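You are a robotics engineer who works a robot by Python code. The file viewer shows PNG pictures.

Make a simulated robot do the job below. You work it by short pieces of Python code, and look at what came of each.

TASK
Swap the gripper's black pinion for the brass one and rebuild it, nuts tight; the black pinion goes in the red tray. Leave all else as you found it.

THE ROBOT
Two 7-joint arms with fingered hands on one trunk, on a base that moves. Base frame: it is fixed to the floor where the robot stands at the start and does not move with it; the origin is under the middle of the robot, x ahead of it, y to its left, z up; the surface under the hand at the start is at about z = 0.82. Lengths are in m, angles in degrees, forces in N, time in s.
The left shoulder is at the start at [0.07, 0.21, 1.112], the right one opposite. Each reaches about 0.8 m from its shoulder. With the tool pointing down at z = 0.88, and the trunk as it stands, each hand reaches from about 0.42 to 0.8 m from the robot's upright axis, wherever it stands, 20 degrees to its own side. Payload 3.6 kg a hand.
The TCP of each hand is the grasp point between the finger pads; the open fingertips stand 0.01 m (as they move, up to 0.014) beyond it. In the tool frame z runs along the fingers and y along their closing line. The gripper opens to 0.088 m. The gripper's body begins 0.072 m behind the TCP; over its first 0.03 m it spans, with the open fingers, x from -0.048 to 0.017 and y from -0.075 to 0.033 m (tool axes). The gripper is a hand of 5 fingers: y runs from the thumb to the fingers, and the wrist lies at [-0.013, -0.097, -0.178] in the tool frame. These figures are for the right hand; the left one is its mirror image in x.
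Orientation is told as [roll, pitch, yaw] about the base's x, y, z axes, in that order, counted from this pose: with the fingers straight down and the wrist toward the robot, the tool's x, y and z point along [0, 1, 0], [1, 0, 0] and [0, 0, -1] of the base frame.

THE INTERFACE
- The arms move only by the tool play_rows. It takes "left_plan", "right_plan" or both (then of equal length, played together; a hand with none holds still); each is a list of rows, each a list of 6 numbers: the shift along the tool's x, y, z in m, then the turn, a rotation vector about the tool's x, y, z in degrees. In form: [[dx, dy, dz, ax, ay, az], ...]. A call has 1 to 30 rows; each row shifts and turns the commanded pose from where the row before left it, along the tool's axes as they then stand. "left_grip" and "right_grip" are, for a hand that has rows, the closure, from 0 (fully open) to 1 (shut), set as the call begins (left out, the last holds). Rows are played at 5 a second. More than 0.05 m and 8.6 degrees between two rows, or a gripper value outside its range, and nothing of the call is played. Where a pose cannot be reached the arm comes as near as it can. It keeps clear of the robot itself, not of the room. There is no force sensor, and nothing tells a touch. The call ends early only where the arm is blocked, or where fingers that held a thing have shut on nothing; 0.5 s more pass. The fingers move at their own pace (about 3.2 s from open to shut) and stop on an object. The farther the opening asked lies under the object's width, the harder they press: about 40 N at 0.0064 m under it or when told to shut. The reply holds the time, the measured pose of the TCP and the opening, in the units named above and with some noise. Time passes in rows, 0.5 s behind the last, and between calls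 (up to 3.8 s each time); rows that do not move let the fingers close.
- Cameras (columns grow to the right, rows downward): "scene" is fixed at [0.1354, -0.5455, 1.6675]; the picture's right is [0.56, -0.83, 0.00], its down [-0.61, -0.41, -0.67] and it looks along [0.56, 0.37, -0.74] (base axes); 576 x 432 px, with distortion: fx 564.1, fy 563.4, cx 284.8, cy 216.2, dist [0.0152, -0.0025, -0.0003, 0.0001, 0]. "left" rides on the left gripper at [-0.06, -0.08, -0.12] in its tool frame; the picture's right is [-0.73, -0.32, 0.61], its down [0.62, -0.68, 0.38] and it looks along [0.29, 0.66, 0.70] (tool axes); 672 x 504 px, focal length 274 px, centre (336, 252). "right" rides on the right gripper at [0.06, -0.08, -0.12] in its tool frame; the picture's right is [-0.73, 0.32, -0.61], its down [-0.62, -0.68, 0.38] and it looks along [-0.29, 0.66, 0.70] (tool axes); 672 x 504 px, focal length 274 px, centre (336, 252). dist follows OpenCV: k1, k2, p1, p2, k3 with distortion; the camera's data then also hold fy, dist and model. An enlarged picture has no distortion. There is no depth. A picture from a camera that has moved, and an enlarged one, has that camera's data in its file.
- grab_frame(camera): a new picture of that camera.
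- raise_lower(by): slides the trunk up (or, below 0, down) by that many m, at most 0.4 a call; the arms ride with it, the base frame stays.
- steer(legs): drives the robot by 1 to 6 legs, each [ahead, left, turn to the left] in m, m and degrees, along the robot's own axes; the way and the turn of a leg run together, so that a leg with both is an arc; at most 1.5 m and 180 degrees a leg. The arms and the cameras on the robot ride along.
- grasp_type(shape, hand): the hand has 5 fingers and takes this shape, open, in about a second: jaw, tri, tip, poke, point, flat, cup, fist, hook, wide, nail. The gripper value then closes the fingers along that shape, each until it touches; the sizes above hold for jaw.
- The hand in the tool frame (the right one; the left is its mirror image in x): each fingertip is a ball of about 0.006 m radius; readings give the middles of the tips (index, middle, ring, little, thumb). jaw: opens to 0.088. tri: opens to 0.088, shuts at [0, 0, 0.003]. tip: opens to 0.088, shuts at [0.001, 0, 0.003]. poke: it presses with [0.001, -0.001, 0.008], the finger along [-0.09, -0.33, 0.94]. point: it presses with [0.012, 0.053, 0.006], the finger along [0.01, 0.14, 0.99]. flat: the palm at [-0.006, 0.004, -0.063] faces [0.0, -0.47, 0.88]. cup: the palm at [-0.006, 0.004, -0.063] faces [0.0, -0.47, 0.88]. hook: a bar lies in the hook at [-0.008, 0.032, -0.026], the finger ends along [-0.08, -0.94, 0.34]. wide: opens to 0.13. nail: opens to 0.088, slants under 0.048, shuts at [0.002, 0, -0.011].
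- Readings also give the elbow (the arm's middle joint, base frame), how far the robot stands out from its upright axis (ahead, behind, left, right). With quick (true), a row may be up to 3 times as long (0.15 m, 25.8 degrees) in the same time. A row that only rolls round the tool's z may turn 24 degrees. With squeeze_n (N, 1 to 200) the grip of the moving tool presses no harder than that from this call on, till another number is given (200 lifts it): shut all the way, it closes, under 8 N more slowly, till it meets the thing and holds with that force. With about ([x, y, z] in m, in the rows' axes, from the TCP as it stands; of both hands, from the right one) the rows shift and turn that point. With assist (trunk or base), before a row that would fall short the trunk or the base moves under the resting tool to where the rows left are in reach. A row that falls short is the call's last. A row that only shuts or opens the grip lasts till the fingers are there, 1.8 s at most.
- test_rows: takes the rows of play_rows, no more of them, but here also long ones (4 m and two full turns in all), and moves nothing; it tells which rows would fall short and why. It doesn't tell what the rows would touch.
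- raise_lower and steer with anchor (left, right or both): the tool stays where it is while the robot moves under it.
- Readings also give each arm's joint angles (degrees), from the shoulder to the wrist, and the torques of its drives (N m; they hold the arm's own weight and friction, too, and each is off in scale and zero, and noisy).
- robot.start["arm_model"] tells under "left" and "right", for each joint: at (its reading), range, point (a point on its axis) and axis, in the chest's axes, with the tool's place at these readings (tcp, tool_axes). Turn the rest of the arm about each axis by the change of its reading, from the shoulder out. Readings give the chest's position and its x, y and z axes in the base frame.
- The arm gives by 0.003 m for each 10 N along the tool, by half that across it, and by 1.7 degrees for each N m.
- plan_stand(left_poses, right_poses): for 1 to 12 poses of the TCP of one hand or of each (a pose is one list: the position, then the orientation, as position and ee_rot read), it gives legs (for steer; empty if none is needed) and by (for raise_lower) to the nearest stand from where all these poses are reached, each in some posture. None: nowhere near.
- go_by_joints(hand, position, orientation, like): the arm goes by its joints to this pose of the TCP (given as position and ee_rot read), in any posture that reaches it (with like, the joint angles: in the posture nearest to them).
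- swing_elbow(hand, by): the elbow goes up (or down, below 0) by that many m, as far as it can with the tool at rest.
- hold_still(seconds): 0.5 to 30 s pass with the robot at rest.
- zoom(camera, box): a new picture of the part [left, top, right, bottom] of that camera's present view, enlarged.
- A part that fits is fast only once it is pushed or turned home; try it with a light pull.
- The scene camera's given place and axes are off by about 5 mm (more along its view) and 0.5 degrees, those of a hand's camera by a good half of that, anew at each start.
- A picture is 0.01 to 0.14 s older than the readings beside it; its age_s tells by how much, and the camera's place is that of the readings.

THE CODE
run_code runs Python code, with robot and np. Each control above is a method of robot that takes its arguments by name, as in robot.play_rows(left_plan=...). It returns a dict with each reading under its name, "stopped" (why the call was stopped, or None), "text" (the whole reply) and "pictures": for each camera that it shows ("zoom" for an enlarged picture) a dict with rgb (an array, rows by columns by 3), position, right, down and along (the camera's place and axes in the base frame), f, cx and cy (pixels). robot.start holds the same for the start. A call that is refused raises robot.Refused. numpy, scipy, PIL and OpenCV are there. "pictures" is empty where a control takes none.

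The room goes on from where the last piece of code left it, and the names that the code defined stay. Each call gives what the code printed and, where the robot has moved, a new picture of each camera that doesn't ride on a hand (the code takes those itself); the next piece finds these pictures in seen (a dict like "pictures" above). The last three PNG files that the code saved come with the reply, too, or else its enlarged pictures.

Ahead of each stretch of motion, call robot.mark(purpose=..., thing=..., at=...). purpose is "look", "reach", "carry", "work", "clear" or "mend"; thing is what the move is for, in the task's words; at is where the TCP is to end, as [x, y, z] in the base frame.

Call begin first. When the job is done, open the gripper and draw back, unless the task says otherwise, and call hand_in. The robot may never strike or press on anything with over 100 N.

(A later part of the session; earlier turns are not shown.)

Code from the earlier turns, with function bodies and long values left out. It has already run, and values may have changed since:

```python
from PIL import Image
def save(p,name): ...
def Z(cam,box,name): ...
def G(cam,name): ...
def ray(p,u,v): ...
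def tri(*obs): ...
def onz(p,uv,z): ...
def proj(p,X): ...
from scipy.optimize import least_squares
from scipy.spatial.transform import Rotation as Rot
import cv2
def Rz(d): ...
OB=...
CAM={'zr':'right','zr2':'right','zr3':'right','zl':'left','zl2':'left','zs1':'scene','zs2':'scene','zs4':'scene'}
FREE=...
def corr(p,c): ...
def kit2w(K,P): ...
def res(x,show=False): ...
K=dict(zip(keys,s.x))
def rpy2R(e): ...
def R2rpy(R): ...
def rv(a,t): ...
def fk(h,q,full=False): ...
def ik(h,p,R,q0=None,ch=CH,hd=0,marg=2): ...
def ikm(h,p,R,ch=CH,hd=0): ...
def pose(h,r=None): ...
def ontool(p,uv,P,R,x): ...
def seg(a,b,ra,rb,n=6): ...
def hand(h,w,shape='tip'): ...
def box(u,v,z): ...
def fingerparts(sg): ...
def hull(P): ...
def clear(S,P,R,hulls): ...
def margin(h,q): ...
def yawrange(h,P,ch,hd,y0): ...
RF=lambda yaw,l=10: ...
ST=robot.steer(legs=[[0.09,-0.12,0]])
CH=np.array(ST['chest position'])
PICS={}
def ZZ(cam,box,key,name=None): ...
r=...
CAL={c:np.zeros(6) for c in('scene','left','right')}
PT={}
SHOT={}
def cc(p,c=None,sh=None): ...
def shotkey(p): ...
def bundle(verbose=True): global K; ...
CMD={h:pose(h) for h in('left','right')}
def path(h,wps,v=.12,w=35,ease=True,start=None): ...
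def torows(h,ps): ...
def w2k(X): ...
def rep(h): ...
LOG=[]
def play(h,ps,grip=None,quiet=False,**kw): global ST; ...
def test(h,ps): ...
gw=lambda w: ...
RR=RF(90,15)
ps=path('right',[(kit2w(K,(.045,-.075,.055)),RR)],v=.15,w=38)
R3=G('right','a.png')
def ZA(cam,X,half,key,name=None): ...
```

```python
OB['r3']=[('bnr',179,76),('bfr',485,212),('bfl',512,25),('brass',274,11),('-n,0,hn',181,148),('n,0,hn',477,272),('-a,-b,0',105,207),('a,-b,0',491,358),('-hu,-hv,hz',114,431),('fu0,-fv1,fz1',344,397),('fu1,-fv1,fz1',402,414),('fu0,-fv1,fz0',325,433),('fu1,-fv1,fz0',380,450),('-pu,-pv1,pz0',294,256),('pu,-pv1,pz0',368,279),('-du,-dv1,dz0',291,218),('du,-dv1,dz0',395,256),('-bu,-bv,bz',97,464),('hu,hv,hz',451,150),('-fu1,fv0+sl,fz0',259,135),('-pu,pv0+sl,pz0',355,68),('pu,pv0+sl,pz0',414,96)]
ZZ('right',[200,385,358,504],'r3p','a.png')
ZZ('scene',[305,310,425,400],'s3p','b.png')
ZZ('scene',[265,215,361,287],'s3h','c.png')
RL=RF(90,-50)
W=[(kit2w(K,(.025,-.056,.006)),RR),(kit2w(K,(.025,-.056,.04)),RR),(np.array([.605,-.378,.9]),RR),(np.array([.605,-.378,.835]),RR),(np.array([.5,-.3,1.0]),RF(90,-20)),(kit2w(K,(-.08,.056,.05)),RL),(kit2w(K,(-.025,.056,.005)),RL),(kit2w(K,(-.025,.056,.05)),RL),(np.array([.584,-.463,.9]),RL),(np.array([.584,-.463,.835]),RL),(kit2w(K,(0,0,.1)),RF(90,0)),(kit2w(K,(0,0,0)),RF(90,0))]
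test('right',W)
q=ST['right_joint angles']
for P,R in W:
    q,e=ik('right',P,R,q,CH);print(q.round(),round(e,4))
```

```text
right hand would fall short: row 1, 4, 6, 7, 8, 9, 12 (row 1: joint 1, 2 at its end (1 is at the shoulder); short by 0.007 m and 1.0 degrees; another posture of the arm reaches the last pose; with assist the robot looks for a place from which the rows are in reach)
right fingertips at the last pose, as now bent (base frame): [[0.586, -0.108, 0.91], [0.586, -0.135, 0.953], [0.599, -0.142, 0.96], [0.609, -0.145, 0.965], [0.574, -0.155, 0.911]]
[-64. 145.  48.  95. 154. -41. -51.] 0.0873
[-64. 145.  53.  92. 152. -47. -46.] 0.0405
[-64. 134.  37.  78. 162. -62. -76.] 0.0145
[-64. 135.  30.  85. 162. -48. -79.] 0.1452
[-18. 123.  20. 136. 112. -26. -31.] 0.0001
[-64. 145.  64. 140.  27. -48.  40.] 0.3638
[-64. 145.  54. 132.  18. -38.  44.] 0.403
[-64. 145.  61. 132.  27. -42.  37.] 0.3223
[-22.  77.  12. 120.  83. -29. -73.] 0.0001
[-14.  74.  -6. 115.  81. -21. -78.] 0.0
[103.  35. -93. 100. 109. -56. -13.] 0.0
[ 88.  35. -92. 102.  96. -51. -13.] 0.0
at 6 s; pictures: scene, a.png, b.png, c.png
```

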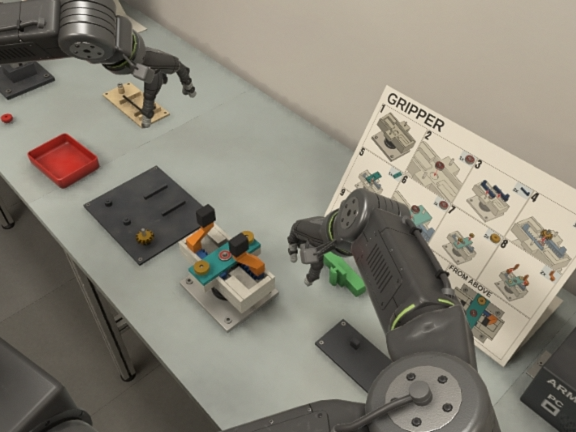

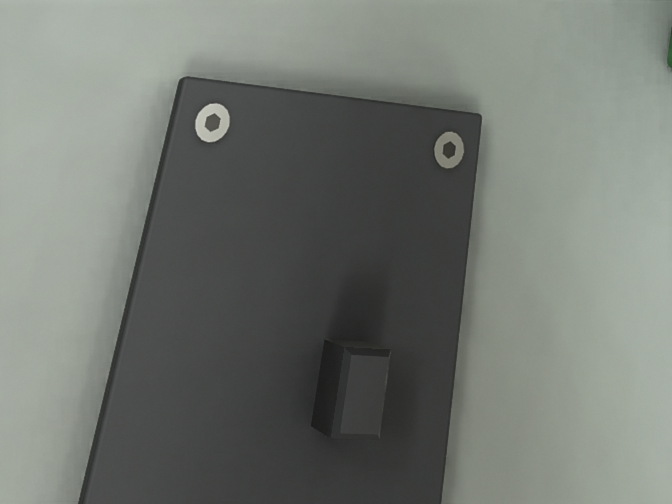

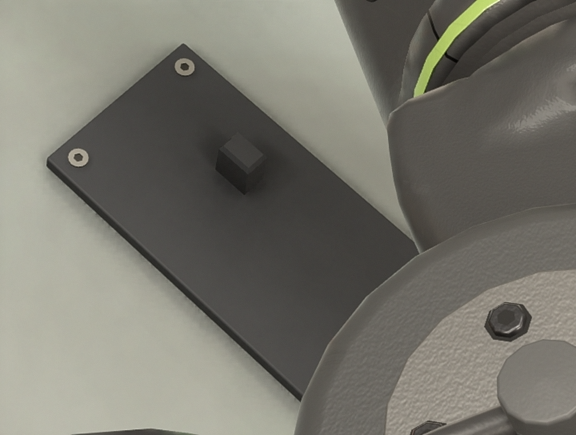

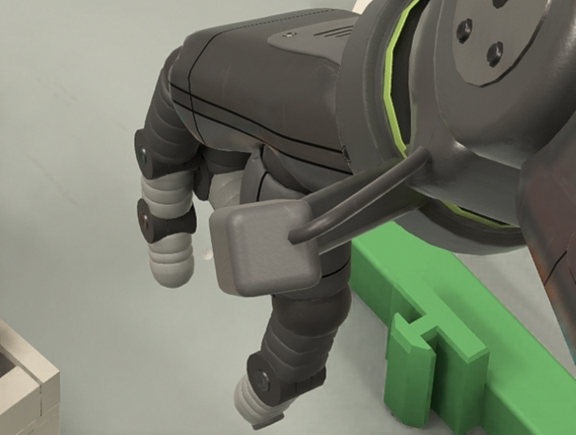

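```python
OB['r3p']=[('pnl',212,122),('pfl',449,150),('peg1',365,395)];OB['s3p']=[('pnl',78,157),('pfl',184,66),('peg1',243,151)];OB['r2'].append(('pnl',112,102))
bundle()
Rk=Rz(K['th']);RR=RF(90,15);RL=RF(90,-50)
qa=np.array(ST['right_joint angles']);Pa=pose('right')[0]
for Pb,Rb in((kit2w(K,(.045,-.10,.07)),RR),(np.array([.5,-.36,1.0]),CMD['right'][1]),(np.array([.42,-.4,1.0]),CMD['right'][1])):
  for sd in([110,45,-112,100,130,-50,-30],[90,45,-92,100,130,-50,-30]):
    qb,e=ik('right',Pb,Rb,sd,CH);print(qb.round(),e)
    print(np.array([fk('right',qa+(qb-qa)*t)[0]+CH for t in np.linspace(0,1,9)]).T.round(3))
```

```text
zr -a,-b,0 [-0.6 -3.4]
zr2 fu0,-fv0,fz1 [ 2.7 -4.6]
zr2 -du,-dv1,dz1 [-3.3 -0. ]
zr2 du,-dv1,dz1 [0.7 5.4]
zr2 -du,-dv0,dz1 [ 0.3 -3.7]
zs1 -du,-dv1,dz0 [ 2.7 -0.1]
r3 -pu,-pv1,pz0 [-0.5 -3. ]
r3 pu,-pv1,pz0 [-1.5  2.9]
r3 du,-dv1,dz0 [-0.2  2.8]
cost 91.60735587713663 346
{'cx': 0.5779, 'cy': -0.1335, 'cz': 0.9162, 'th': -13.6994, 'a': 0.0616, 'b': 0.0208, 'n': 0.0479, 'hn': 0.0145, 'hs': 0.0074, 'hu': 0.0368, 'hv': 0.085, 'hz': -0.0078, 'bu': 0.0461, 'bv': 0.056, 'bz': -0.0829, 'fu0': 0.0156, 'fu1': 0.032, 'fv0': 0.0455, 'fv1': 0.0655, 'fz0': -0.0071, 'fz1': 0.0132, 'pu': 0.0097, 'pv0': 0.0373, 'pv1': 0.0478, 'pz0': 0.0392, 'du': 0.013, 'dv0': 0.0343, 'dv1': 0.0508, 'dz0': 0.0535, 'dz1': 0.0778, 'sl': -0.0007}
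sd [0.0009 0.0008 0.002  0.1362]
{'scene': array([0.0003, 0.0008, 0.0017, 0.0016, 0.0043, 0.002 ]), 'left': array([ 0.0021, -0.0009, -0.0002, -0.001 ,  0.0015,  0.0048]), 'right': array([ 0.0007,  0.0018, -0.0049,  0.0028,  0.0041, -0.0038])}
{'bfl': array([0.7414, 0.193 , 0.8262]), 'bfr': array([0.6957, 0.0052, 0.8262]), 'bnl': array([0.5826, 0.2322, 0.8262]), 'bnr': array([0.5368, 0.0439, 0.8262]), 'brass': array([0.5748, 0.0645, 0.862 ]), 'peg1': array([ 0.5998, -0.3805,  0.8405]), 'peg2': array([ 0.5796, -0.4629,  0.8404]), 'pfl': array([ 0.626 , -0.3437,  0.8261]), 'pfr': array([ 0.5893, -0.4935,  0.8261]), 'pnr': array([ 0.5369, -0.4805,  0.8261]), 'postA': array([0.5908, 0.1303, 0.8376]), 'postB': array([0.6072, 0.1981, 0.8376]), 'pnl': array([ 0.5738, -0.3308,  0.8256])}
[ 102.   44. -101.   87.  133.  -66.  -37.] 4.098527780366183e-05
[[ 0.582  0.59   0.57   0.553  0.557  0.575  0.591  0.595  0.598]
 [-0.28  -0.406 -0.491 -0.521 -0.495 -0.428 -0.345 -0.276 -0.241]
 [ 0.985  1.015  1.019  0.994  0.962  0.946  0.95   0.966  0.986]]
[ 99.  44. -96.  87. 130. -68. -35.] 5.934798567261571e-06
[[ 0.582  0.59   0.57   0.553  0.556  0.574  0.59   0.596  0.598]
 [-0.28  -0.404 -0.49  -0.522 -0.499 -0.435 -0.353 -0.281 -0.241]
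 [ 0.985  1.015  1.019  0.995  0.964  0.946  0.95   0.966  0.986]]
[102.  77. -92. 116. 119. -68. -19.] 4.270120729858496e-06
[[ 0.582  0.577  0.553  0.526  0.507  0.501  0.502  0.502  0.5  ]
 [-0.28  -0.377 -0.45  -0.489 -0.494 -0.471 -0.432 -0.39  -0.36 ]
 [ 0.985  1.015  1.032  1.029  1.015  0.999  0.992  0.993  1.   ]]
[102.  77. -92. 116. 119. -68. -19.] 4.2703245995811014e-06
[[ 0.582  0.577  0.553  0.526  0.507  0.501  0.502  0.502  0.5  ]
 [-0.28  -0.377 -0.45  -0.489 -0.494 -0.471 -0.432 -0.39  -0.36 ]
 [ 0.985  1.015  1.032  1.029  1.015  0.999  0.992  0.993  1.   ]]
[ 52.  98. -42. 128. 126. -68. -26.] 0.00013645452669762965
[[ 0.582  0.568  0.547  0.521  0.495  0.471  0.45   0.434  0.42 ]
 [-0.28  -0.337 -0.384 -0.418 -0.438 -0.444 -0.437 -0.421 -0.4  ]
 [ 0.985  1.003  1.018  1.025  1.025  1.021  1.013  1.006  1.   ]]
[ 46.  99. -37. 128. 127. -67. -27.] 5.1950432068453866e-05
[[ 0.582  0.568  0.548  0.523  0.497  0.473  0.452  0.435  0.42 ]
 [-0.28  -0.334 -0.378 -0.411 -0.431 -0.438 -0.434 -0.42  -0.4  ]
 [ 0.985  1.002  1.015  1.023  1.024  1.02   1.013  1.006  1.   ]]
at 6 s; pictures: none, as the robot has not moved
```

```python
Pb=np.array([.555,-.325,.995]);Rb=RF(80,12)
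qb,e=ik('right',Pb,Rb,[100,60,-98,100,130,-50,-30],CH);print(qb.round(),e)
T=np.array([fk('right',qa+(qb-qa)*t)[0]+CH for t in np.linspace(0,1,15)]);d=Pb-Pa
dev=max(np.linalg.norm(x-(Pa+d*np.clip((x-Pa)@d/(d@d),0,1))) for x in T);print(dev,T[:,2].min())
if dev<.195:
    robot.mark(purpose='reach',thing="gripper's right finger",at=[float(x) for x in kit2w(K,(.025,-.056,.006))])
    ST=robot.go_by_joints(hand='right',position=Pb.tolist(),orientation=R2rpy(Rb).tolist(),like=qb.tolist());CMD['right']=(Pb,Rb);rep('right')
    R4=G('right','a.png')
```

```text
[102.  64. -96. 103. 124. -66. -28.] 4.559473046127296e-06
0.18620526013007133 0.9745022530910482
right t 10.9 pos [ 0.5546 -0.3253  0.9947] kit [  22.8 -191.8   78.5] rot [12.3, 0.0, 66.2] err mm [-0.4 -0.3 -0.3] deg [ 0.1  0.3 -0.1] w 0.0365 
  q [97.1, 64.7, -89.3, 103.9, 121.6, -67.9, -26.7] tau [10.27, -0.85, 6.71, 0.11, 0.29, 0.49, 0.02] 
  tips [[-0.0002, 0.0236, 0.0032], [-0.0065, -0.0027, -0.0397], [-0.0003, -0.025, 0.0018]]
at 11 s; pictures: scene, a.png
```

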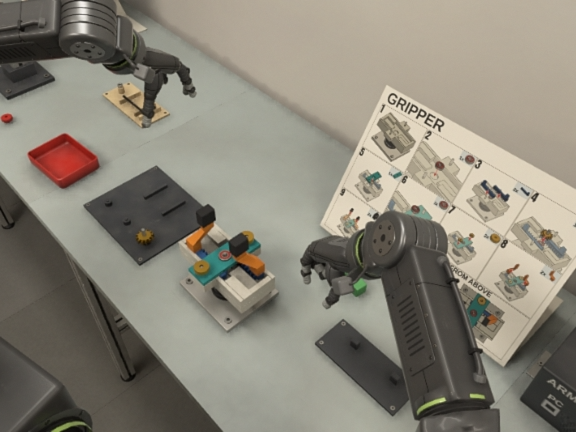

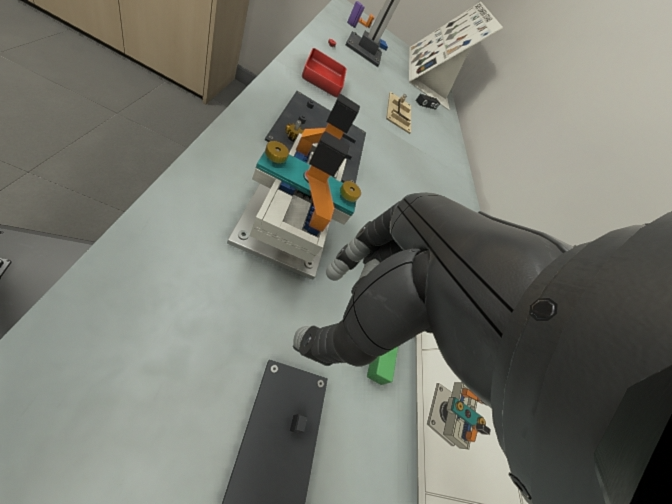

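```python
ZZ('right',[225,345,385,465],'r4p','c.png')
W=[(kit2w(K,(.025,-.056,.006)),RR),(kit2w(K,(.025,-.056,.04)),RR),(np.array([.6,-.38,.9]),RR),(np.array([.6,-.38,.835]),RR),(np.array([.52,-.25,1.0]),RF(90,-20)),(kit2w(K,(-.08,.056,.05)),RL),(kit2w(K,(-.025,.056,.005)),RL),(kit2w(K,(-.025,.056,.05)),RL),(np.array([.58,-.463,.9]),RL),(np.array([.58,-.463,.835]),RL),(kit2w(K,(0,0,.1)),RF(90,0)),(kit2w(K,(0,0,0)),RF(90,0))]
test('right',W)
play('right',path('right',[(kit2w(K,(.042,-.085,.058)),RR),(kit2w(K,(.038,-.057,.040)),RR)],v=.1))
ZZ('right',[170,170,410,350],'r5','a.png')
ZZ('scene',[205,205,325,295],'s5','b.png')
```

```text
every row is in reach
right fingertips at the last pose, as now bent (base frame): [[0.584, -0.11, 0.913], [0.584, -0.138, 0.956], [0.597, -0.144, 0.963], [0.607, -0.148, 0.968], [0.572, -0.158, 0.914]]
right t 13.2 pos [ 0.6006 -0.1972  0.9569] kit [ 37.1 -56.5  40.7] rot [15.1, 0.2, 76.3] err mm [-0.7  0.7  0.7] deg [-0.2  0.1 -0. ] w 0.0365 
  q [93.5, 39.4, -91.9, 87.7, 123.4, -64.8, -29.9] tau [12.94, -1.03, 6.4, -0.07, 0.3, 0.42, 0.03] 
  tips [[-0.0002, 0.0236, 0.0032], [-0.0065, -0.0027, -0.0397], [-0.0003, -0.025, 0.0018]]
at 13 s; pictures: scene, c.png, a.png, b.png
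```

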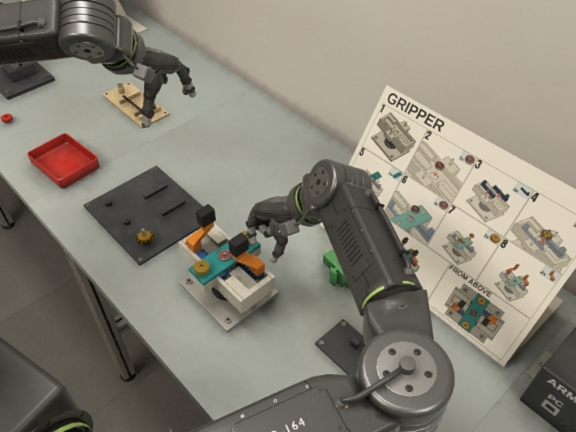

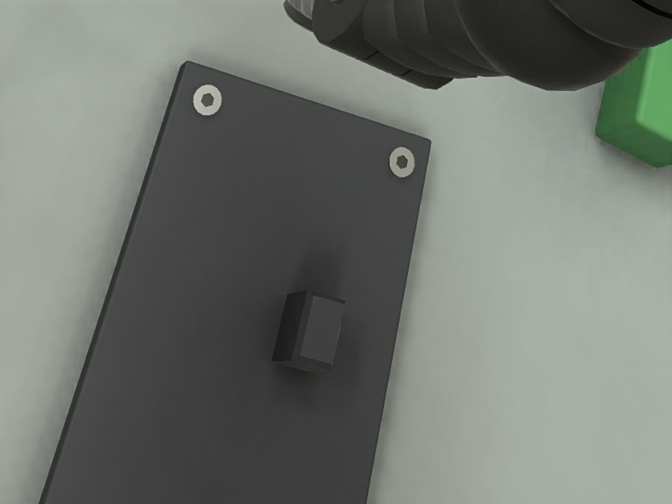

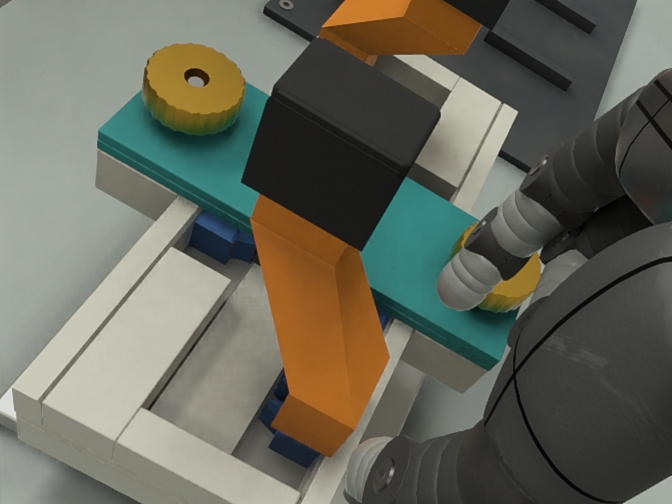

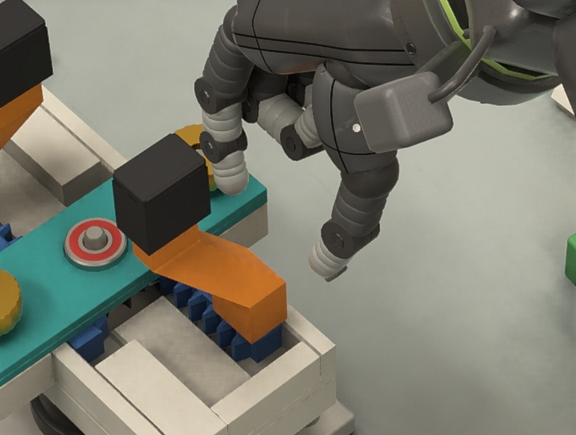

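```python
OB['r4p']=[('pnl',207,100),('pfl',402,162),('peg1',322,330)]
OB['r5']=[('bnr',286,5),('-n,0,hn',196,77),('-a,-b,0',98,129),('a,-b,0',500,362),('-hu,-hv,hz',13,387),('hu,hv,hz',517,112),('fu0,-fv1,fz1',289,394),('fu1,-fv1,fz1',355,428),('fu0,-fv1,fz0',271,426),('fu1,-fv1,fz0',329,458),('fu1,-fv0,fz1',389,356),('-pu,-pv1,pz0',251,219),('pu,-pv1,pz0',336,266),('-du,-dv1,dz0',242,181),('du,-dv1,dz0',363,250)]
bundle()
def over(p,segs=(),circ=(),name='a.png',pts=(),sc=1):
    q=cc(p,None,SHOT.get(shotkey(p)));im=np.ascontiguousarray(p['rgb']).copy()
    if sc!=1: im=cv2.resize(im,None,fx=sc,fy=sc,interpolation=cv2.INTER_CUBIC)
    f=lambda X:tuple(int(round(x*16)) for x in np.clip(proj(q,X)*sc-.5,-1e4,1e4))
    for a,b in segs: cv2.line(im,f(a),f(b),(255,0,255),1,cv2.LINE_AA,4)
    for X,r_ in circ: cv2.circle(im,f(X),int(16*sc*r_*q['f']/((X-q['position'])@q['along'])),(0,255,255),1,cv2.LINE_AA,4)
    for X in pts: cv2.circle(im,f(X),24,(255,0,0),-1,cv2.LINE_AA,4)
    Image.fromarray(im).save(name)
def tips(h,r=None):
    r=r or ST;P,R=pose(h,r);return [P+R@np.array(t) for t in r[h+'_fingertips']]
def boxsegs(B): return [(B[i],B[j]) for i in range(8) for j in range(i) if bin(i^j).count('1')==1]
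sg_=[s_ for b in (fingerparts(1)[0],fingerparts(1)[3],box((-K['a'],K['a']),(-K['b'],K['b']),(K['hz'],0))) for s_ in boxsegs([kit2w(K,x) for x in b])]
T=tips('right')
over(PICS['r5'],sg_,[(T[0],.006),(T[4],.006)],'a.png');over(PICS['s5'],sg_,[(T[0],.006),(T[4],.006)],'b.png')
```

```text
zr -a,-b,0 [-0.7 -3.5]
zr2 fu0,-fv0,fz1 [ 2.6 -4.9]
zr2 -du,-dv1,dz1 [-3.3 -0. ]
zr2 du,-dv1,dz1 [1.  5.6]
zr2 -du,-dv0,dz1 [ 0.3 -3.5]
r3 -pu,-pv1,pz0 [-0.7 -3.4]
r3 pu,-pv1,pz0 [-1.   2.8]
r3 du,-dv1,dz0 [0.2 2.8]
cost 109.13838046549 394
{'cx': 0.5787, 'cy': -0.1334, 'cz': 0.915, 'th': -13.6339, 'a': 0.0619, 'b': 0.0209, 'n': 0.0482, 'hn': 0.0145, 'hs': 0.0075, 'hu': 0.0369, 'hv': 0.0853, 'hz': -0.0078, 'bu': 0.0462, 'bv': 0.0562, 'bz': -0.0832, 'fu0': 0.0157, 'fu1': 0.0321, 'fv0': 0.0455, 'fv1': 0.0657, 'fz0': -0.0072, 'fz1': 0.0133, 'pu': 0.0099, 'pv0': 0.0374, 'pv1': 0.0479, 'pz0': 0.0393, 'du': 0.0131, 'dv0': 0.0343, 'dv1': 0.0509, 'dz0': 0.0536, 'dz1': 0.078, 'sl': -0.0005}
sd [0.0008 0.0007 0.002  0.1313]
{'scene': array([ 0.0007,  0.0011, -0.0005,  0.0019,  0.0045,  0.0011]), 'left': array([ 0.0017, -0.0006,  0.0003, -0.001 ,  0.0008,  0.0039]), 'right': array([ 0.0008,  0.0028, -0.0042,  0.0049,  0.0051, -0.0042])}
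{'bfl': array([0.7427, 0.1944, 0.8246]), 'bfr': array([0.6969, 0.0059, 0.8247]), 'bnl': array([0.5832, 0.2335, 0.8246]), 'bnr': array([0.5374, 0.0446, 0.8246]), 'brass': array([0.5754, 0.0652, 0.8606]), 'peg1': array([ 0.6011, -0.3813,  0.8385]), 'peg2': array([ 0.5809, -0.464 ,  0.8385]), 'pfl': array([ 0.6273, -0.3443,  0.8243]), 'pfr': array([ 0.5905, -0.4948,  0.8243]), 'pnr': array([ 0.5379, -0.4817,  0.8243]), 'postA': array([0.5914, 0.1313, 0.8361]), 'postB': array([0.6078, 0.1993, 0.8361]), 'pnl': array([ 0.5749, -0.3313,  0.8236])}
at 13 s; pictures: a.png, b.png
```

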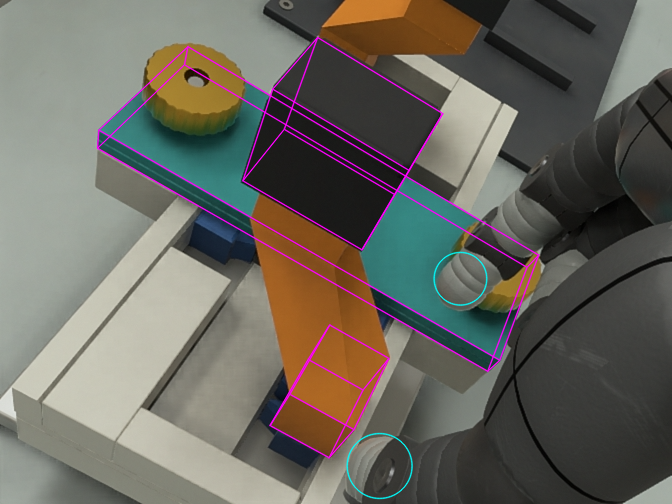

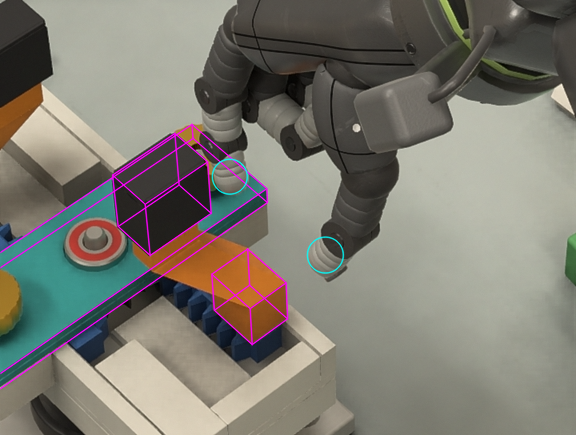

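```python
Rk=Rz(K['th']);RR=RF(90,15);RL=RF(90,-50)
play('right',path('right',[(kit2w(K,(.029,-.056,.018)),RR),(kit2w(K,(.026,-.0555,.006)),RR)],v=.04),grip=gw(.031))
ZZ('right',[200,190,420,355],'r6','a.png')
ZZ('scene',[215,222,311,294],'s6','b.png')
```

```text
right t 14.8 pos [ 0.5904 -0.1939  0.92  ] kit [ 25.7 -56.    5. ] rot [15.1, 0.1, 76.3] err mm [-0.5 -0.4 -1. ] deg [-0.1  0.1 -0.1] w 0.03 
  q [89.8, 40.3, -92.8, 90.8, 120.4, -60.6, -29.7] tau [12.42, -0.64, 6.15, 0.42, 0.27, 0.42, 0.04] 
  tips [[-0.0006, 0.0212, 0.0027], [-0.0073, -0.0027, -0.0391], [-0.0005, -0.0222, 0.0029]]
at 15 s; pictures: scene, a.png, b.png
```

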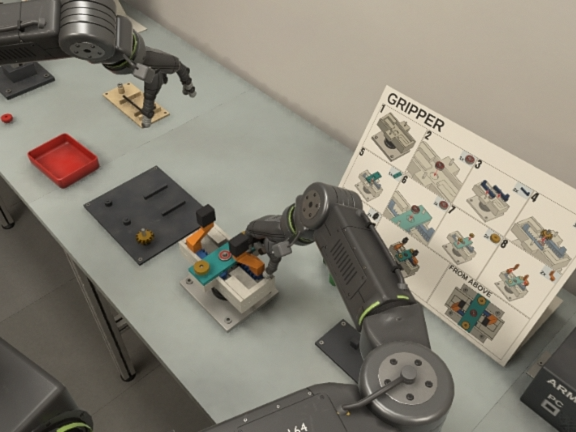

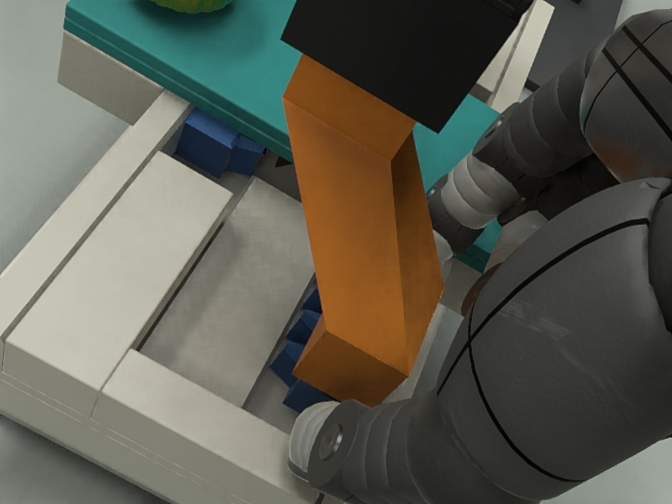

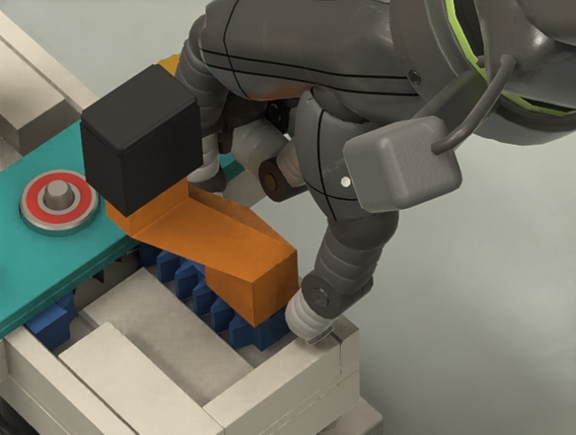

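```python
hold=lambda h,n=1:[CMD[h]]*n
play('right',hold('right',2),grip=1,squeeze_n=30)
GR=dict(cmd=CMD['right'],meas=pose('right'),tau=ST['right_joint torques'])
ZZ('right',[200,190,420,355],'r7','a.png')
ZZ('scene',[215,222,311,294],'s7','b.png')
```

```text
right t 16.6 pos [ 0.5903 -0.1936  0.9197] kit [ 25.5 -55.7   4.7] rot [15.1, 0.1, 76.3] err mm [-0.6 -0.1 -1.3] deg [-0.1  0.1 -0.1] w 0.0129 
  q [89.7, 40.3, -92.8, 90.8, 120.4, -60.5, -29.7] tau [12.99, -0.49, 6.33, 0.0, 0.33, 0.33, 0.05] 
  tips [[0.0008, 0.0137, 0.0032], [-0.0063, -0.0027, -0.0461], [0.0004, -0.0135, 0.0025]]
at 17 s; pictures: scene, a.png, b.png
```

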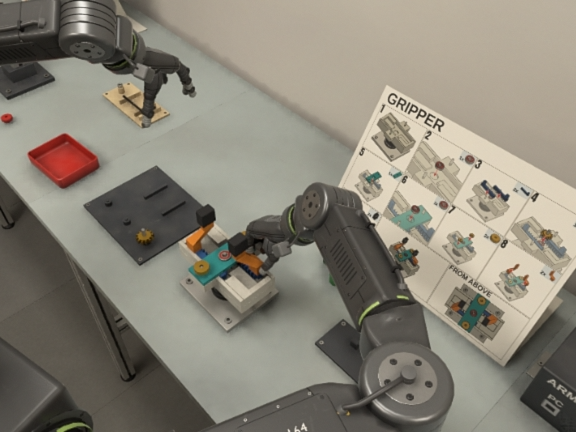

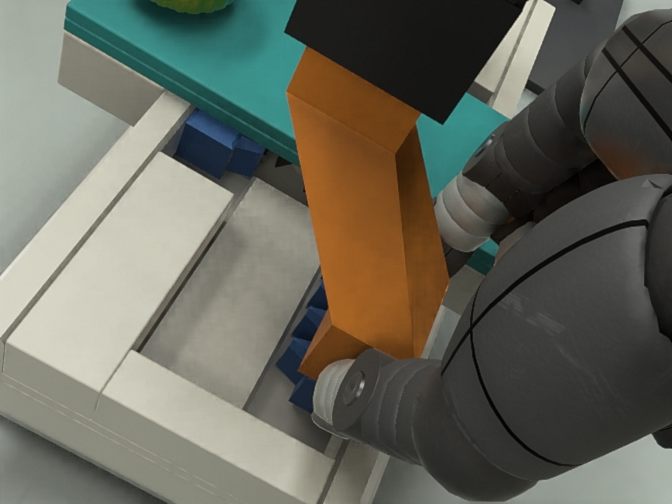

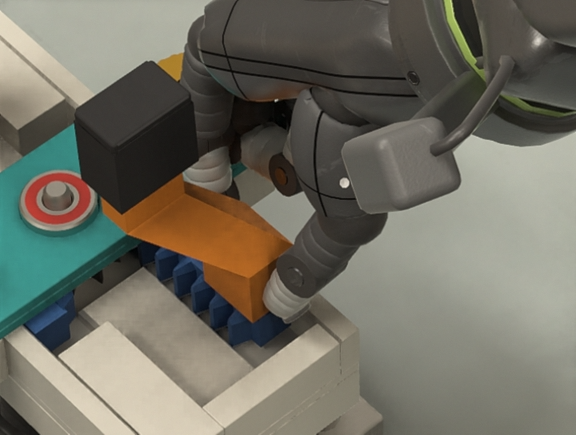

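```python
ZZ('right',[270,250,382,334],'r7b','c.png')
def fitobj(obs,model,P0,R0_,free=(0,1,2,3,4,5),prior=None):
    def un(x):
        y=np.zeros(6);y[list(free)]=x;return P0+Rz(K['th'])@y[:3],Rot.from_rotvec(Rz(K['th'])@y[3:]).as_matrix()@R0_,y
    def f(x):
        P,R,y=un(x);r=[]
        for k,ob in obs.items():
            p=cc(PICS[k],None,SHOT.get(shotkey(PICS[k])))
            for e,u,v in ob:r+=list(proj(p,P+R@model(e))-(u,v))
        if prior is not None:r+=list(y/np.array(prior)*1.5)
        return np.array(r)
    s=least_squares(f,np.zeros(len(free)),x_scale='jac');P,R,y=un(s.x)
    sd=np.zeros(6);sd[list(free)]=1.5*np.sqrt(np.diag(np.linalg.pinv(s.jac.T@s.jac)))
    print('shift mm',(y[:3]*1e3).round(1),'rot',np.degrees(y[3:]).round(1),'sd',(sd[:3]*1e3).round(1),np.degrees(sd[3:]).round(1),'rms',np.sqrt((s.fun**2).mean()).round(1))
    return P,R
sock=lambda:np.array([(K['fu0']+K['fu1'])/2,-(K['fv0']+K['fv1'])/2,K['fz0']])
mF=lambda e:np.array(eval(e,{},K))-sock()
o6={'r6':[('fu0,-fv1,fz1',326,331),('fu1,-fv1,fz1',408,377),('fu0,-fv1,fz0',293,374),('fu1,-fv0,fz1',443,287),('-pu,-pv1,pz0',283,97),('pu,-pv1,pz0',391,160),('-du,-dv1,dz0',281,39),('du,-dv1,dz0',438,133)],'s6':[('fu0,-fv1,fz1',252,283),('fu1,-fv1,fz1',297,253),('fu0,-fv1,fz0',254,328),('-du,-dv1,dz0',125,217),('-du,-dv0,dz0',86,179)]}
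o7={'r7':[('fu0,-fv1,fz1',332,323),('fu0,-fv1,fz0',298,368),('fu1,-fv0,fz1',448,281),('-pu,-pv1,pz0',288,90),('pu,-pv1,pz0',396,153),('-du,-dv1,dz0',285,31),('du,-dv1,dz0',444,124)],'s7':[('fu0,-fv1,fz1',249,278),('fu0,-fv1,fz0',252,322),('-du,-dv1,dz0',120,213),('-du,-dv0,dz0',80,175)]}
a6=fitobj(o6,mF,kit2w(K,sock()),Rk);a7=fitobj(o7,mF,kit2w(K,sock()),Rk)
T=tips('right');print([(a7[1].T@(t-a7[0])*1e3).round(1) for t in(T[0],T[4])])
sg_=boxsegs([a7[0]+a7[1]@(x-sock()) for x in fingerparts(1)[0]])
over(PICS['r7b'],sg_,[(T[0],.006),(T[4],.006)],'a.png');over(PICS['s7'],sg_,[(T[0],.006),(T[4],.006)],'b.png')
```

```text
shift mm [ 0.   0.7 -0.5] rot [ 0.7 -0.4 -0.5] sd [0.2 0.3 0.3] [0.4 0.3 0.5] rms 1.0
shift mm [0.2 2.2 0.1] rot [ 0.4 -0.8 -0.2] sd [0.2 0.3 0.4] [0.4 0.3 0.5] rms 1.3
[array([-0.1, 11.4,  8.8]), array([  0.5, -15.8,   9.6])]
at 17 s; pictures: c.png, a.png, b.png
```

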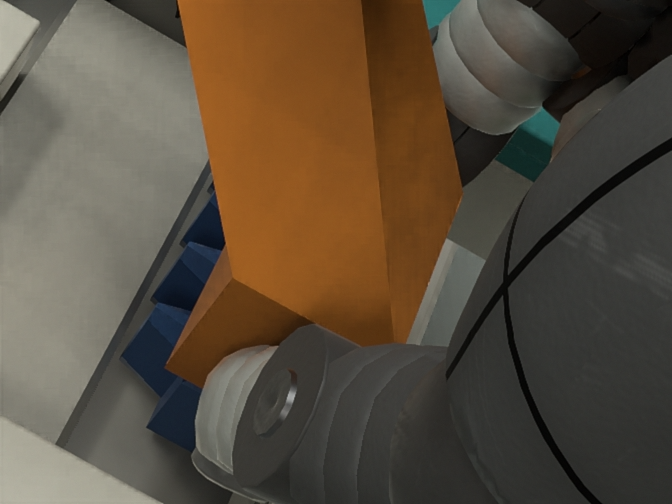

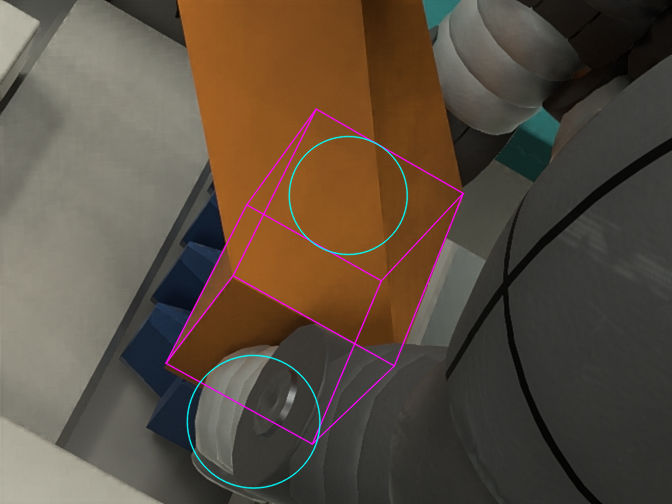

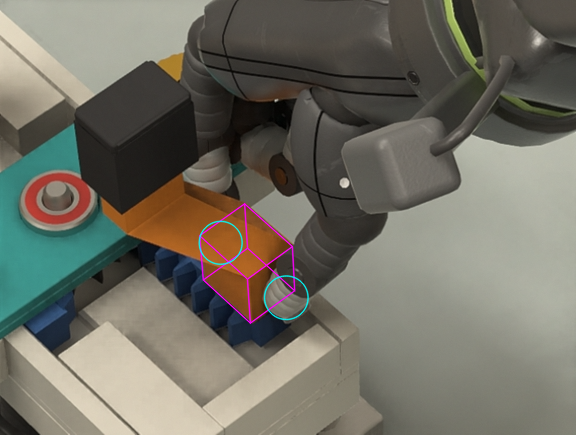

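```python
def up(h,dz,d=(0,0)): return (CMD[h][0]+Rk@np.array([d[0],d[1],dz]),CMD[h][1])
def force(h,tau0,r=None):
    r=r or ST;q=r[h+'_joint angles'];x,Rt,P,A=fk(h,q,True);J=np.cross(A,x-P);wt=1/np.array([.4,.4,.25,.25,.08,.08,.08])
    d=np.array(r[h+'_joint torques'])-tau0
    return Rk.T@np.linalg.lstsq(J*wt[:,None],d*wt,rcond=None)[0]
robot.mark(purpose='work',thing="gripper's right finger",at=up('right',.025)[0].tolist())
play('right',path('right',[up('right',.008)],v=.012))
print('F by hand',force('right',GR['tau']))
ZZ('right',[200,190,420,355],'r8','a.png')
ZZ('scene',[215,222,311,294],'s8','b.png')
```

```text
right t 18.2 pos [ 0.5908 -0.1924  0.929 ] kit [ 25.7 -54.5  14. ] rot [15.0, 0.1, 76.3] err mm [-0.1  1.1  0. ] deg [-0.1  0.  -0.1] w 0.0131 
  q [90.3, 40.3, -92.4, 90.9, 120.5, -61.2, -29.1] tau [13.18, -0.09, 6.26, 0.24, 0.37, 0.35, 0.03] 
  tips [[0.0004, 0.0139, 0.0036], [-0.0076, -0.0027, -0.0495], [0.0009, -0.0125, 0.0019]]  
F by hand [-0.1288 -0.0597  0.18  ]
at 18 s; pictures: scene, a.png, b.png
```

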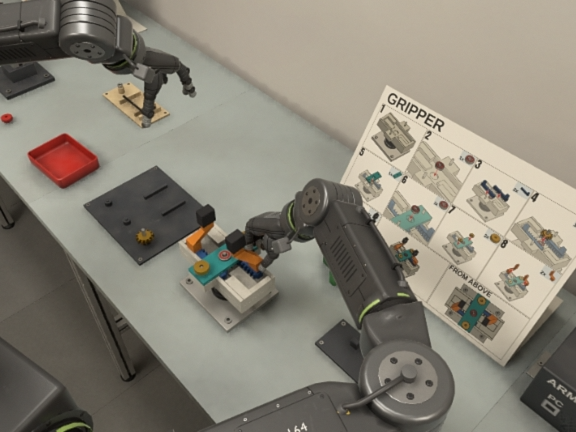

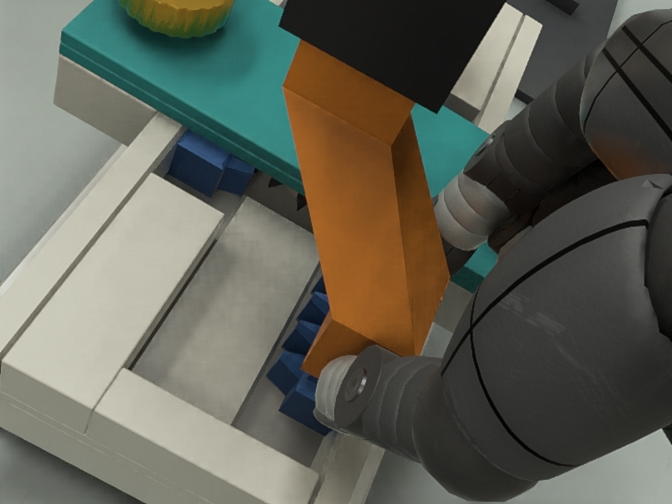

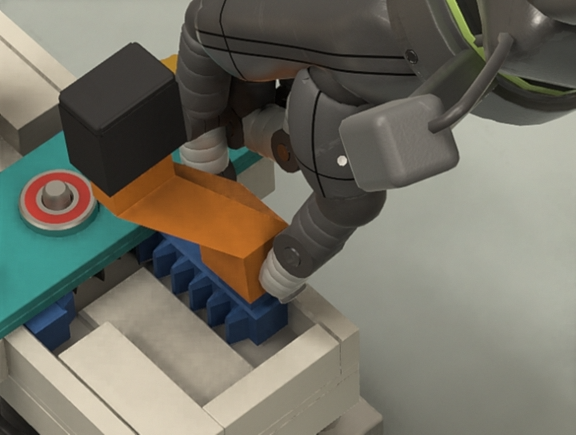

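```python
play('right',path('right',[up('right',.026)],v=.03))
ZZ('right',[200,190,420,355],'r9','a.png')
ZZ('scene',[210,218,306,290],'s9','b.png')
ZZ('right',[250,270,362,354],'r9b','c.png')
```

```text
right t 19.8 pos [ 0.5919 -0.1923  0.9537] kit [ 26.7 -54.1  38.7] rot [15.1, 0.2, 76.3] err mm [ 1.   1.2 -1.3] deg [-0.2  0.1 -0.1] w 0.0131 
  q [92.0, 40.2, -91.2, 90.5, 121.4, -63.4, -28.2] tau [13.49, -0.08, 6.49, 0.1, 0.34, 0.4, 0.06] 
  tips [[0.0004, 0.0139, 0.0036], [-0.0076, -0.0027, -0.0495], [0.0009, -0.0125, 0.0019]]
at 20 s; pictures: scene, a.png, b.png, c.png
```

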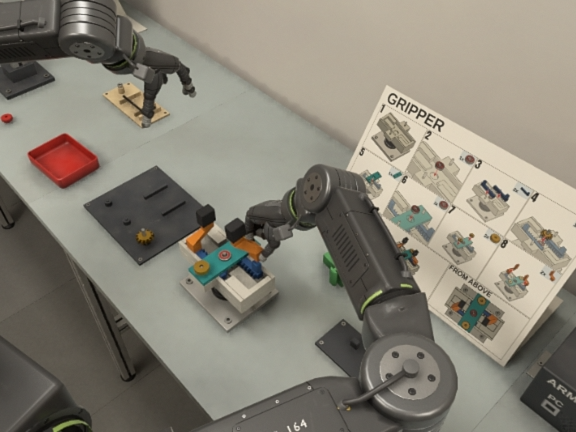

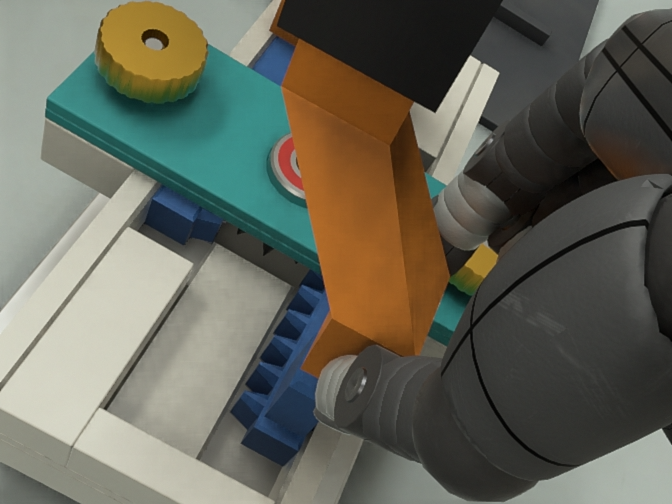

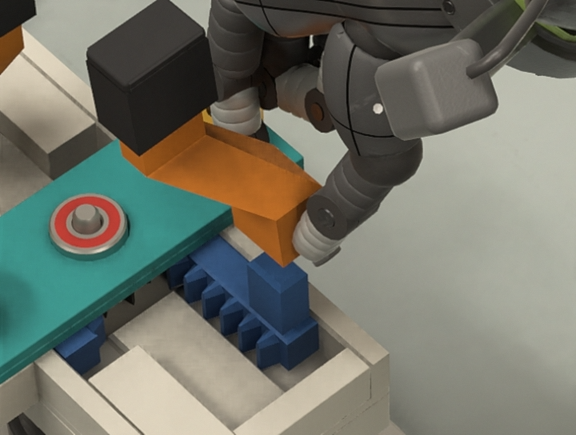

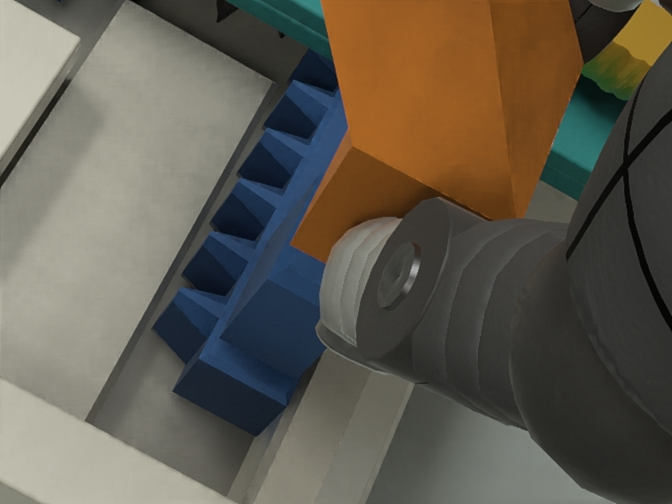

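```python
A_='fu0,-fv1,fz1';B_='fu0,-fv1,fz0';C_='fu1,-fv0,fz1';D_='-pu,-pv1,pz0';E_='pu,-pv1,pz0';F_='-du,-dv1,dz0';G_='du,-dv1,dz0';H_='fu1,-fv1,fz1';I_='-du,-dv0,dz0';J_='-pu,-pv0,pz0';K_='fu0,-fv0,fz0'
o9={'r9':[(A_,332,316),(B_,302,366),(C_,450,274),(D_,282,86),(E_,390,145),(F_,277,26),(G_,435,111)],'r9b':[(A_,352,146),(B_,291,245),(C_,583,62)],'s9':[(A_,274,221),(B_,281,267),(H_,320,187),(F_,138,154),(I_,98,117),(D_,149,177),(J_,121,153),(K_,233,222)]}
a9=fitobj(o9,mF,kit2w(K,sock()),Rk)
def inhand(h,a):
    P,R=pose(h);return R.T@(a[0]-P),R.T@a[1]
def handfor(ih,P,R):
    Rh=R@ih[1].T;return P-Rh@ih[0],Rh
IH=inhand('right',a9);print(IH[0],GR['meas'][1].T@(a7[0]-GR['meas'][0]))
def kz(key,uv,z): 
    p=PICS[key];return (w2k(onz(cc(p,None,SHOT.get(shotkey(p))),uv,K['cz']+z))*1e3).round(1)
print('rack peg base',[kz('s9',uv,K['fz0']) for uv in[(283,334),(309,317),(249,302)]],[kz('r9b',uv,K['fz0']) for uv in[(220,337),(295,379)]])
for z in(.008,.010,.012):print(z,[kz('s9',uv,z) for uv in[(281,294),(308,277),(248,264)]],kz('r9b',(268,279),z))
zp=PT['pfl'][2]-.0005-K['cz']
print('fix peg',w2k(PT['peg1']),[kz('r4p',uv,zp) for uv in[(288,294),(273,359)]],[kz('r4p',uv,zp+.0135) for uv in[(307,290),(346,298),(331,370),(291,361)]],[kz('s3p',uv,zp) for uv in[(217,170),(244,195),(262,183)]])
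```

```text
shift mm [ 2.3  2.3 34.3] rot [-0.9 -2.9 -0.2] sd [0.1 0.2 0.3] [0.3 0.2 0.3] rms 1.6
[-0.0025  0.0009  0.0114] [-0.0017  0.0024  0.0117]
rack peg base [array([ 19.4, -60.5,  -7.2]), array([ 28.6, -61. ,  -7.2]), array([ 19.7, -45.6,  -7.2])] [array([ 19.2, -60.6,  -7.2]), array([ 29. , -60.7,  -7.2])]
0.008 [array([ 20.9, -58.7,   8. ]), array([ 30.3, -59.3,   8. ]), array([ 21. , -44.6,   8. ])] [ 19.5 -58.9   8. ]
0.01 [array([ 20. , -59.9,  10. ]), array([ 29.3, -60.5,  10. ]), array([ 20.1, -45.8,  10. ])] [ 19.3 -59.9  10. ]
0.012 [array([ 19. , -61.1,  12. ]), array([ 28.3, -61.7,  12. ]), array([ 19.1, -47. ,  12. ])] [ 19.1 -60.8  12. ]
fix peg [ 0.0802 -0.2356 -0.0765] [array([  75.2, -228.9,  -91.2]), array([  75.2, -242.1,  -91.2])] [array([  75. , -228.9,  -77.7]), array([  84.8, -228.4,  -77.7]), array([  84.7, -242.6,  -77.7]), array([  75.1, -242.8,  -77.7])] [array([  75.1, -229.8,  -91.2]), array([  74.8, -242.8,  -91.2]), array([  82.8, -243.9,  -91.2])]
at 20 s; pictures: none, as the robot has not moved
```

```python
PEG1=np.array([.0800,-.2357,-.0765])
tg=handfor(IH,kit2w(K,PEG1+[0,0,.005]),Rk)
robot.mark(purpose='carry',thing="gripper's right finger",at=(tg[0]-[0,0,.019]).tolist())
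def curve(h,ctrl,R1,v=.12,w=35,n=24,start=None):
    P0,R0_=start or CMD[h];C=[P0]+[np.array(c,float) for c in ctrl];wps=[];dr=Rot.from_matrix(R0_.T@R1).as_rotvec()
    for t in np.linspace(0,1,n+1)[1:]:
        Q=C
        while len(Q)>1:Q=[a*(1-t)+b*t for a,b in zip(Q,Q[1:])]
        wps.append((Q[0],R0_@Rot.from_rotvec(dr*(.5*t+.5*t*t*(3-2*t))).as_matrix()))
    return path(h,wps,v,w,start=start)
P0=CMD['right'][0]
play('right',curve('right',[P0+Rk@[.02,-.08,.01],tg[0]+[0,0,.07],tg[0]],tg[1],v=.11))
ZZ('right',[200,200,420,365],'r10','a.png')
ZA('scene',kit2w(K,PEG1+[0,0,.03]),48,'s10','b.png')
```

```text
right t 22.7 pos [ 0.6022 -0.3823  0.8548] kit [  81.5 -236.3  -60.2] rot [18.0, -0.8, 76.5] err mm [ 0.4  0.3 -0.2] deg [ 0.1 -0.1  0.1] w 0.0139 
  q [79.9, 53.7, -91.2, 72.6, 129.2, -74.8, -61.4] tau [11.87, 1.06, 5.75, 0.12, 0.53, 0.02, 0.01] 
  tips [[0.0004, 0.0139, 0.0036], [-0.0076, -0.0027, -0.0495], [0.0009, -0.0125, 0.0019]]
at 23 s; pictures: scene, a.png, b.png
```

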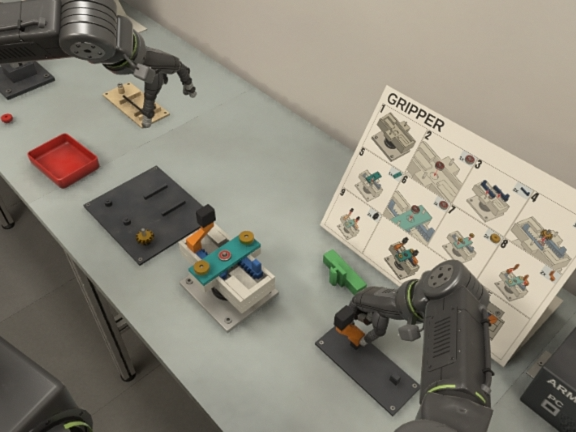

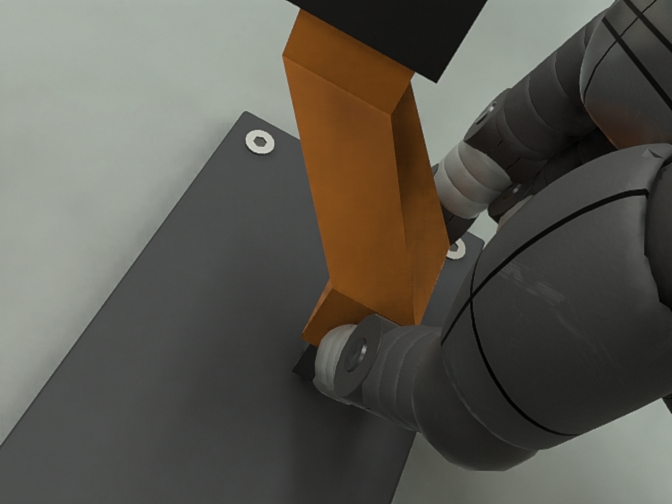

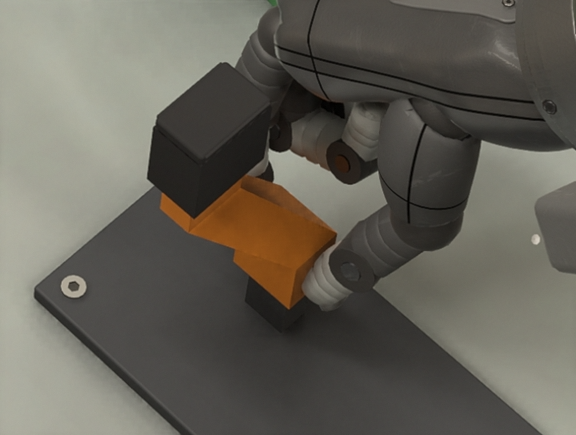

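```python
o={'r10':[(A_,332,286),(B_,302,336),(C_,450,244),(D_,282,56),(E_,390,115),(G_,436,82)],'s10':[(A_,296,270),(B_,289,310),(H_,336,233),(F_,191,221),(I_,148,179),(D_,189,234),(J_,160,207),(K_,233,261)]}
a=fitobj(o,mF,kit2w(K,PEG1),Rk)
print([kz('s10',uv,zp) for uv in[(245,301),(281,333),(305,316)]],kz('r10',(292,371),zp),kz('r10',(260,142),zp+.0005),kz('s10',(73,287),zp+.0005),kz('r4p',(207,100),zp+.0005))
```

```text
shift mm [-0.3  0.6  6.7] rot [0.2 0.3 0.8] sd [0.2 0.2 0.3] [0.3 0.2 0.4] rms 1.8
[array([  74.9, -229.3,  -91.2]), array([  74.9, -242.8,  -91.2]), array([  83.7, -243.8,  -91.2])] [  74.3 -241.5  -91.2] [  41.7 -191.9  -90.7] [  42.5 -193.7  -90.7] [  42.6 -193.5  -90.7]
at 23 s; pictures: none, as the robot has not moved
```

```python
tau0=np.array(ST['right_joint torques'])
play('right',path('right',[up('right',-.005,(0,-.0003)),up('right',-.019,(0,-.0003))],v=.018))
print(force('right',tau0))
ZZ('right',[200,200,420,365],'r11','a.png')
ZA('scene',kit2w(K,PEG1+[0,0,.03]),48,'s11','b.png')
```

```text
right t 24.5 pos [ 0.6016 -0.3816  0.8349] kit [  80.8 -235.8  -80.1] rot [18.0, -0.8, 76.5] err mm [-0.1  1.3 -1.1] deg [ 0.1 -0.1  0.1] w 0.014 
  q [77.6, 53.2, -91.0, 71.7, 128.8, -73.5, -62.9] tau [11.79, 1.7, 5.8, 0.78, 0.56, 0.09, 0.06] 
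  tips [[0.0004, 0.0139, 0.0036], [-0.0076, -0.0027, -0.0495], [0.0009, -0.0125, 0.0019]]  
[-0.1184  0.3543 -0.0682]
at 24 s; pictures: scene, a.png, b.png
```

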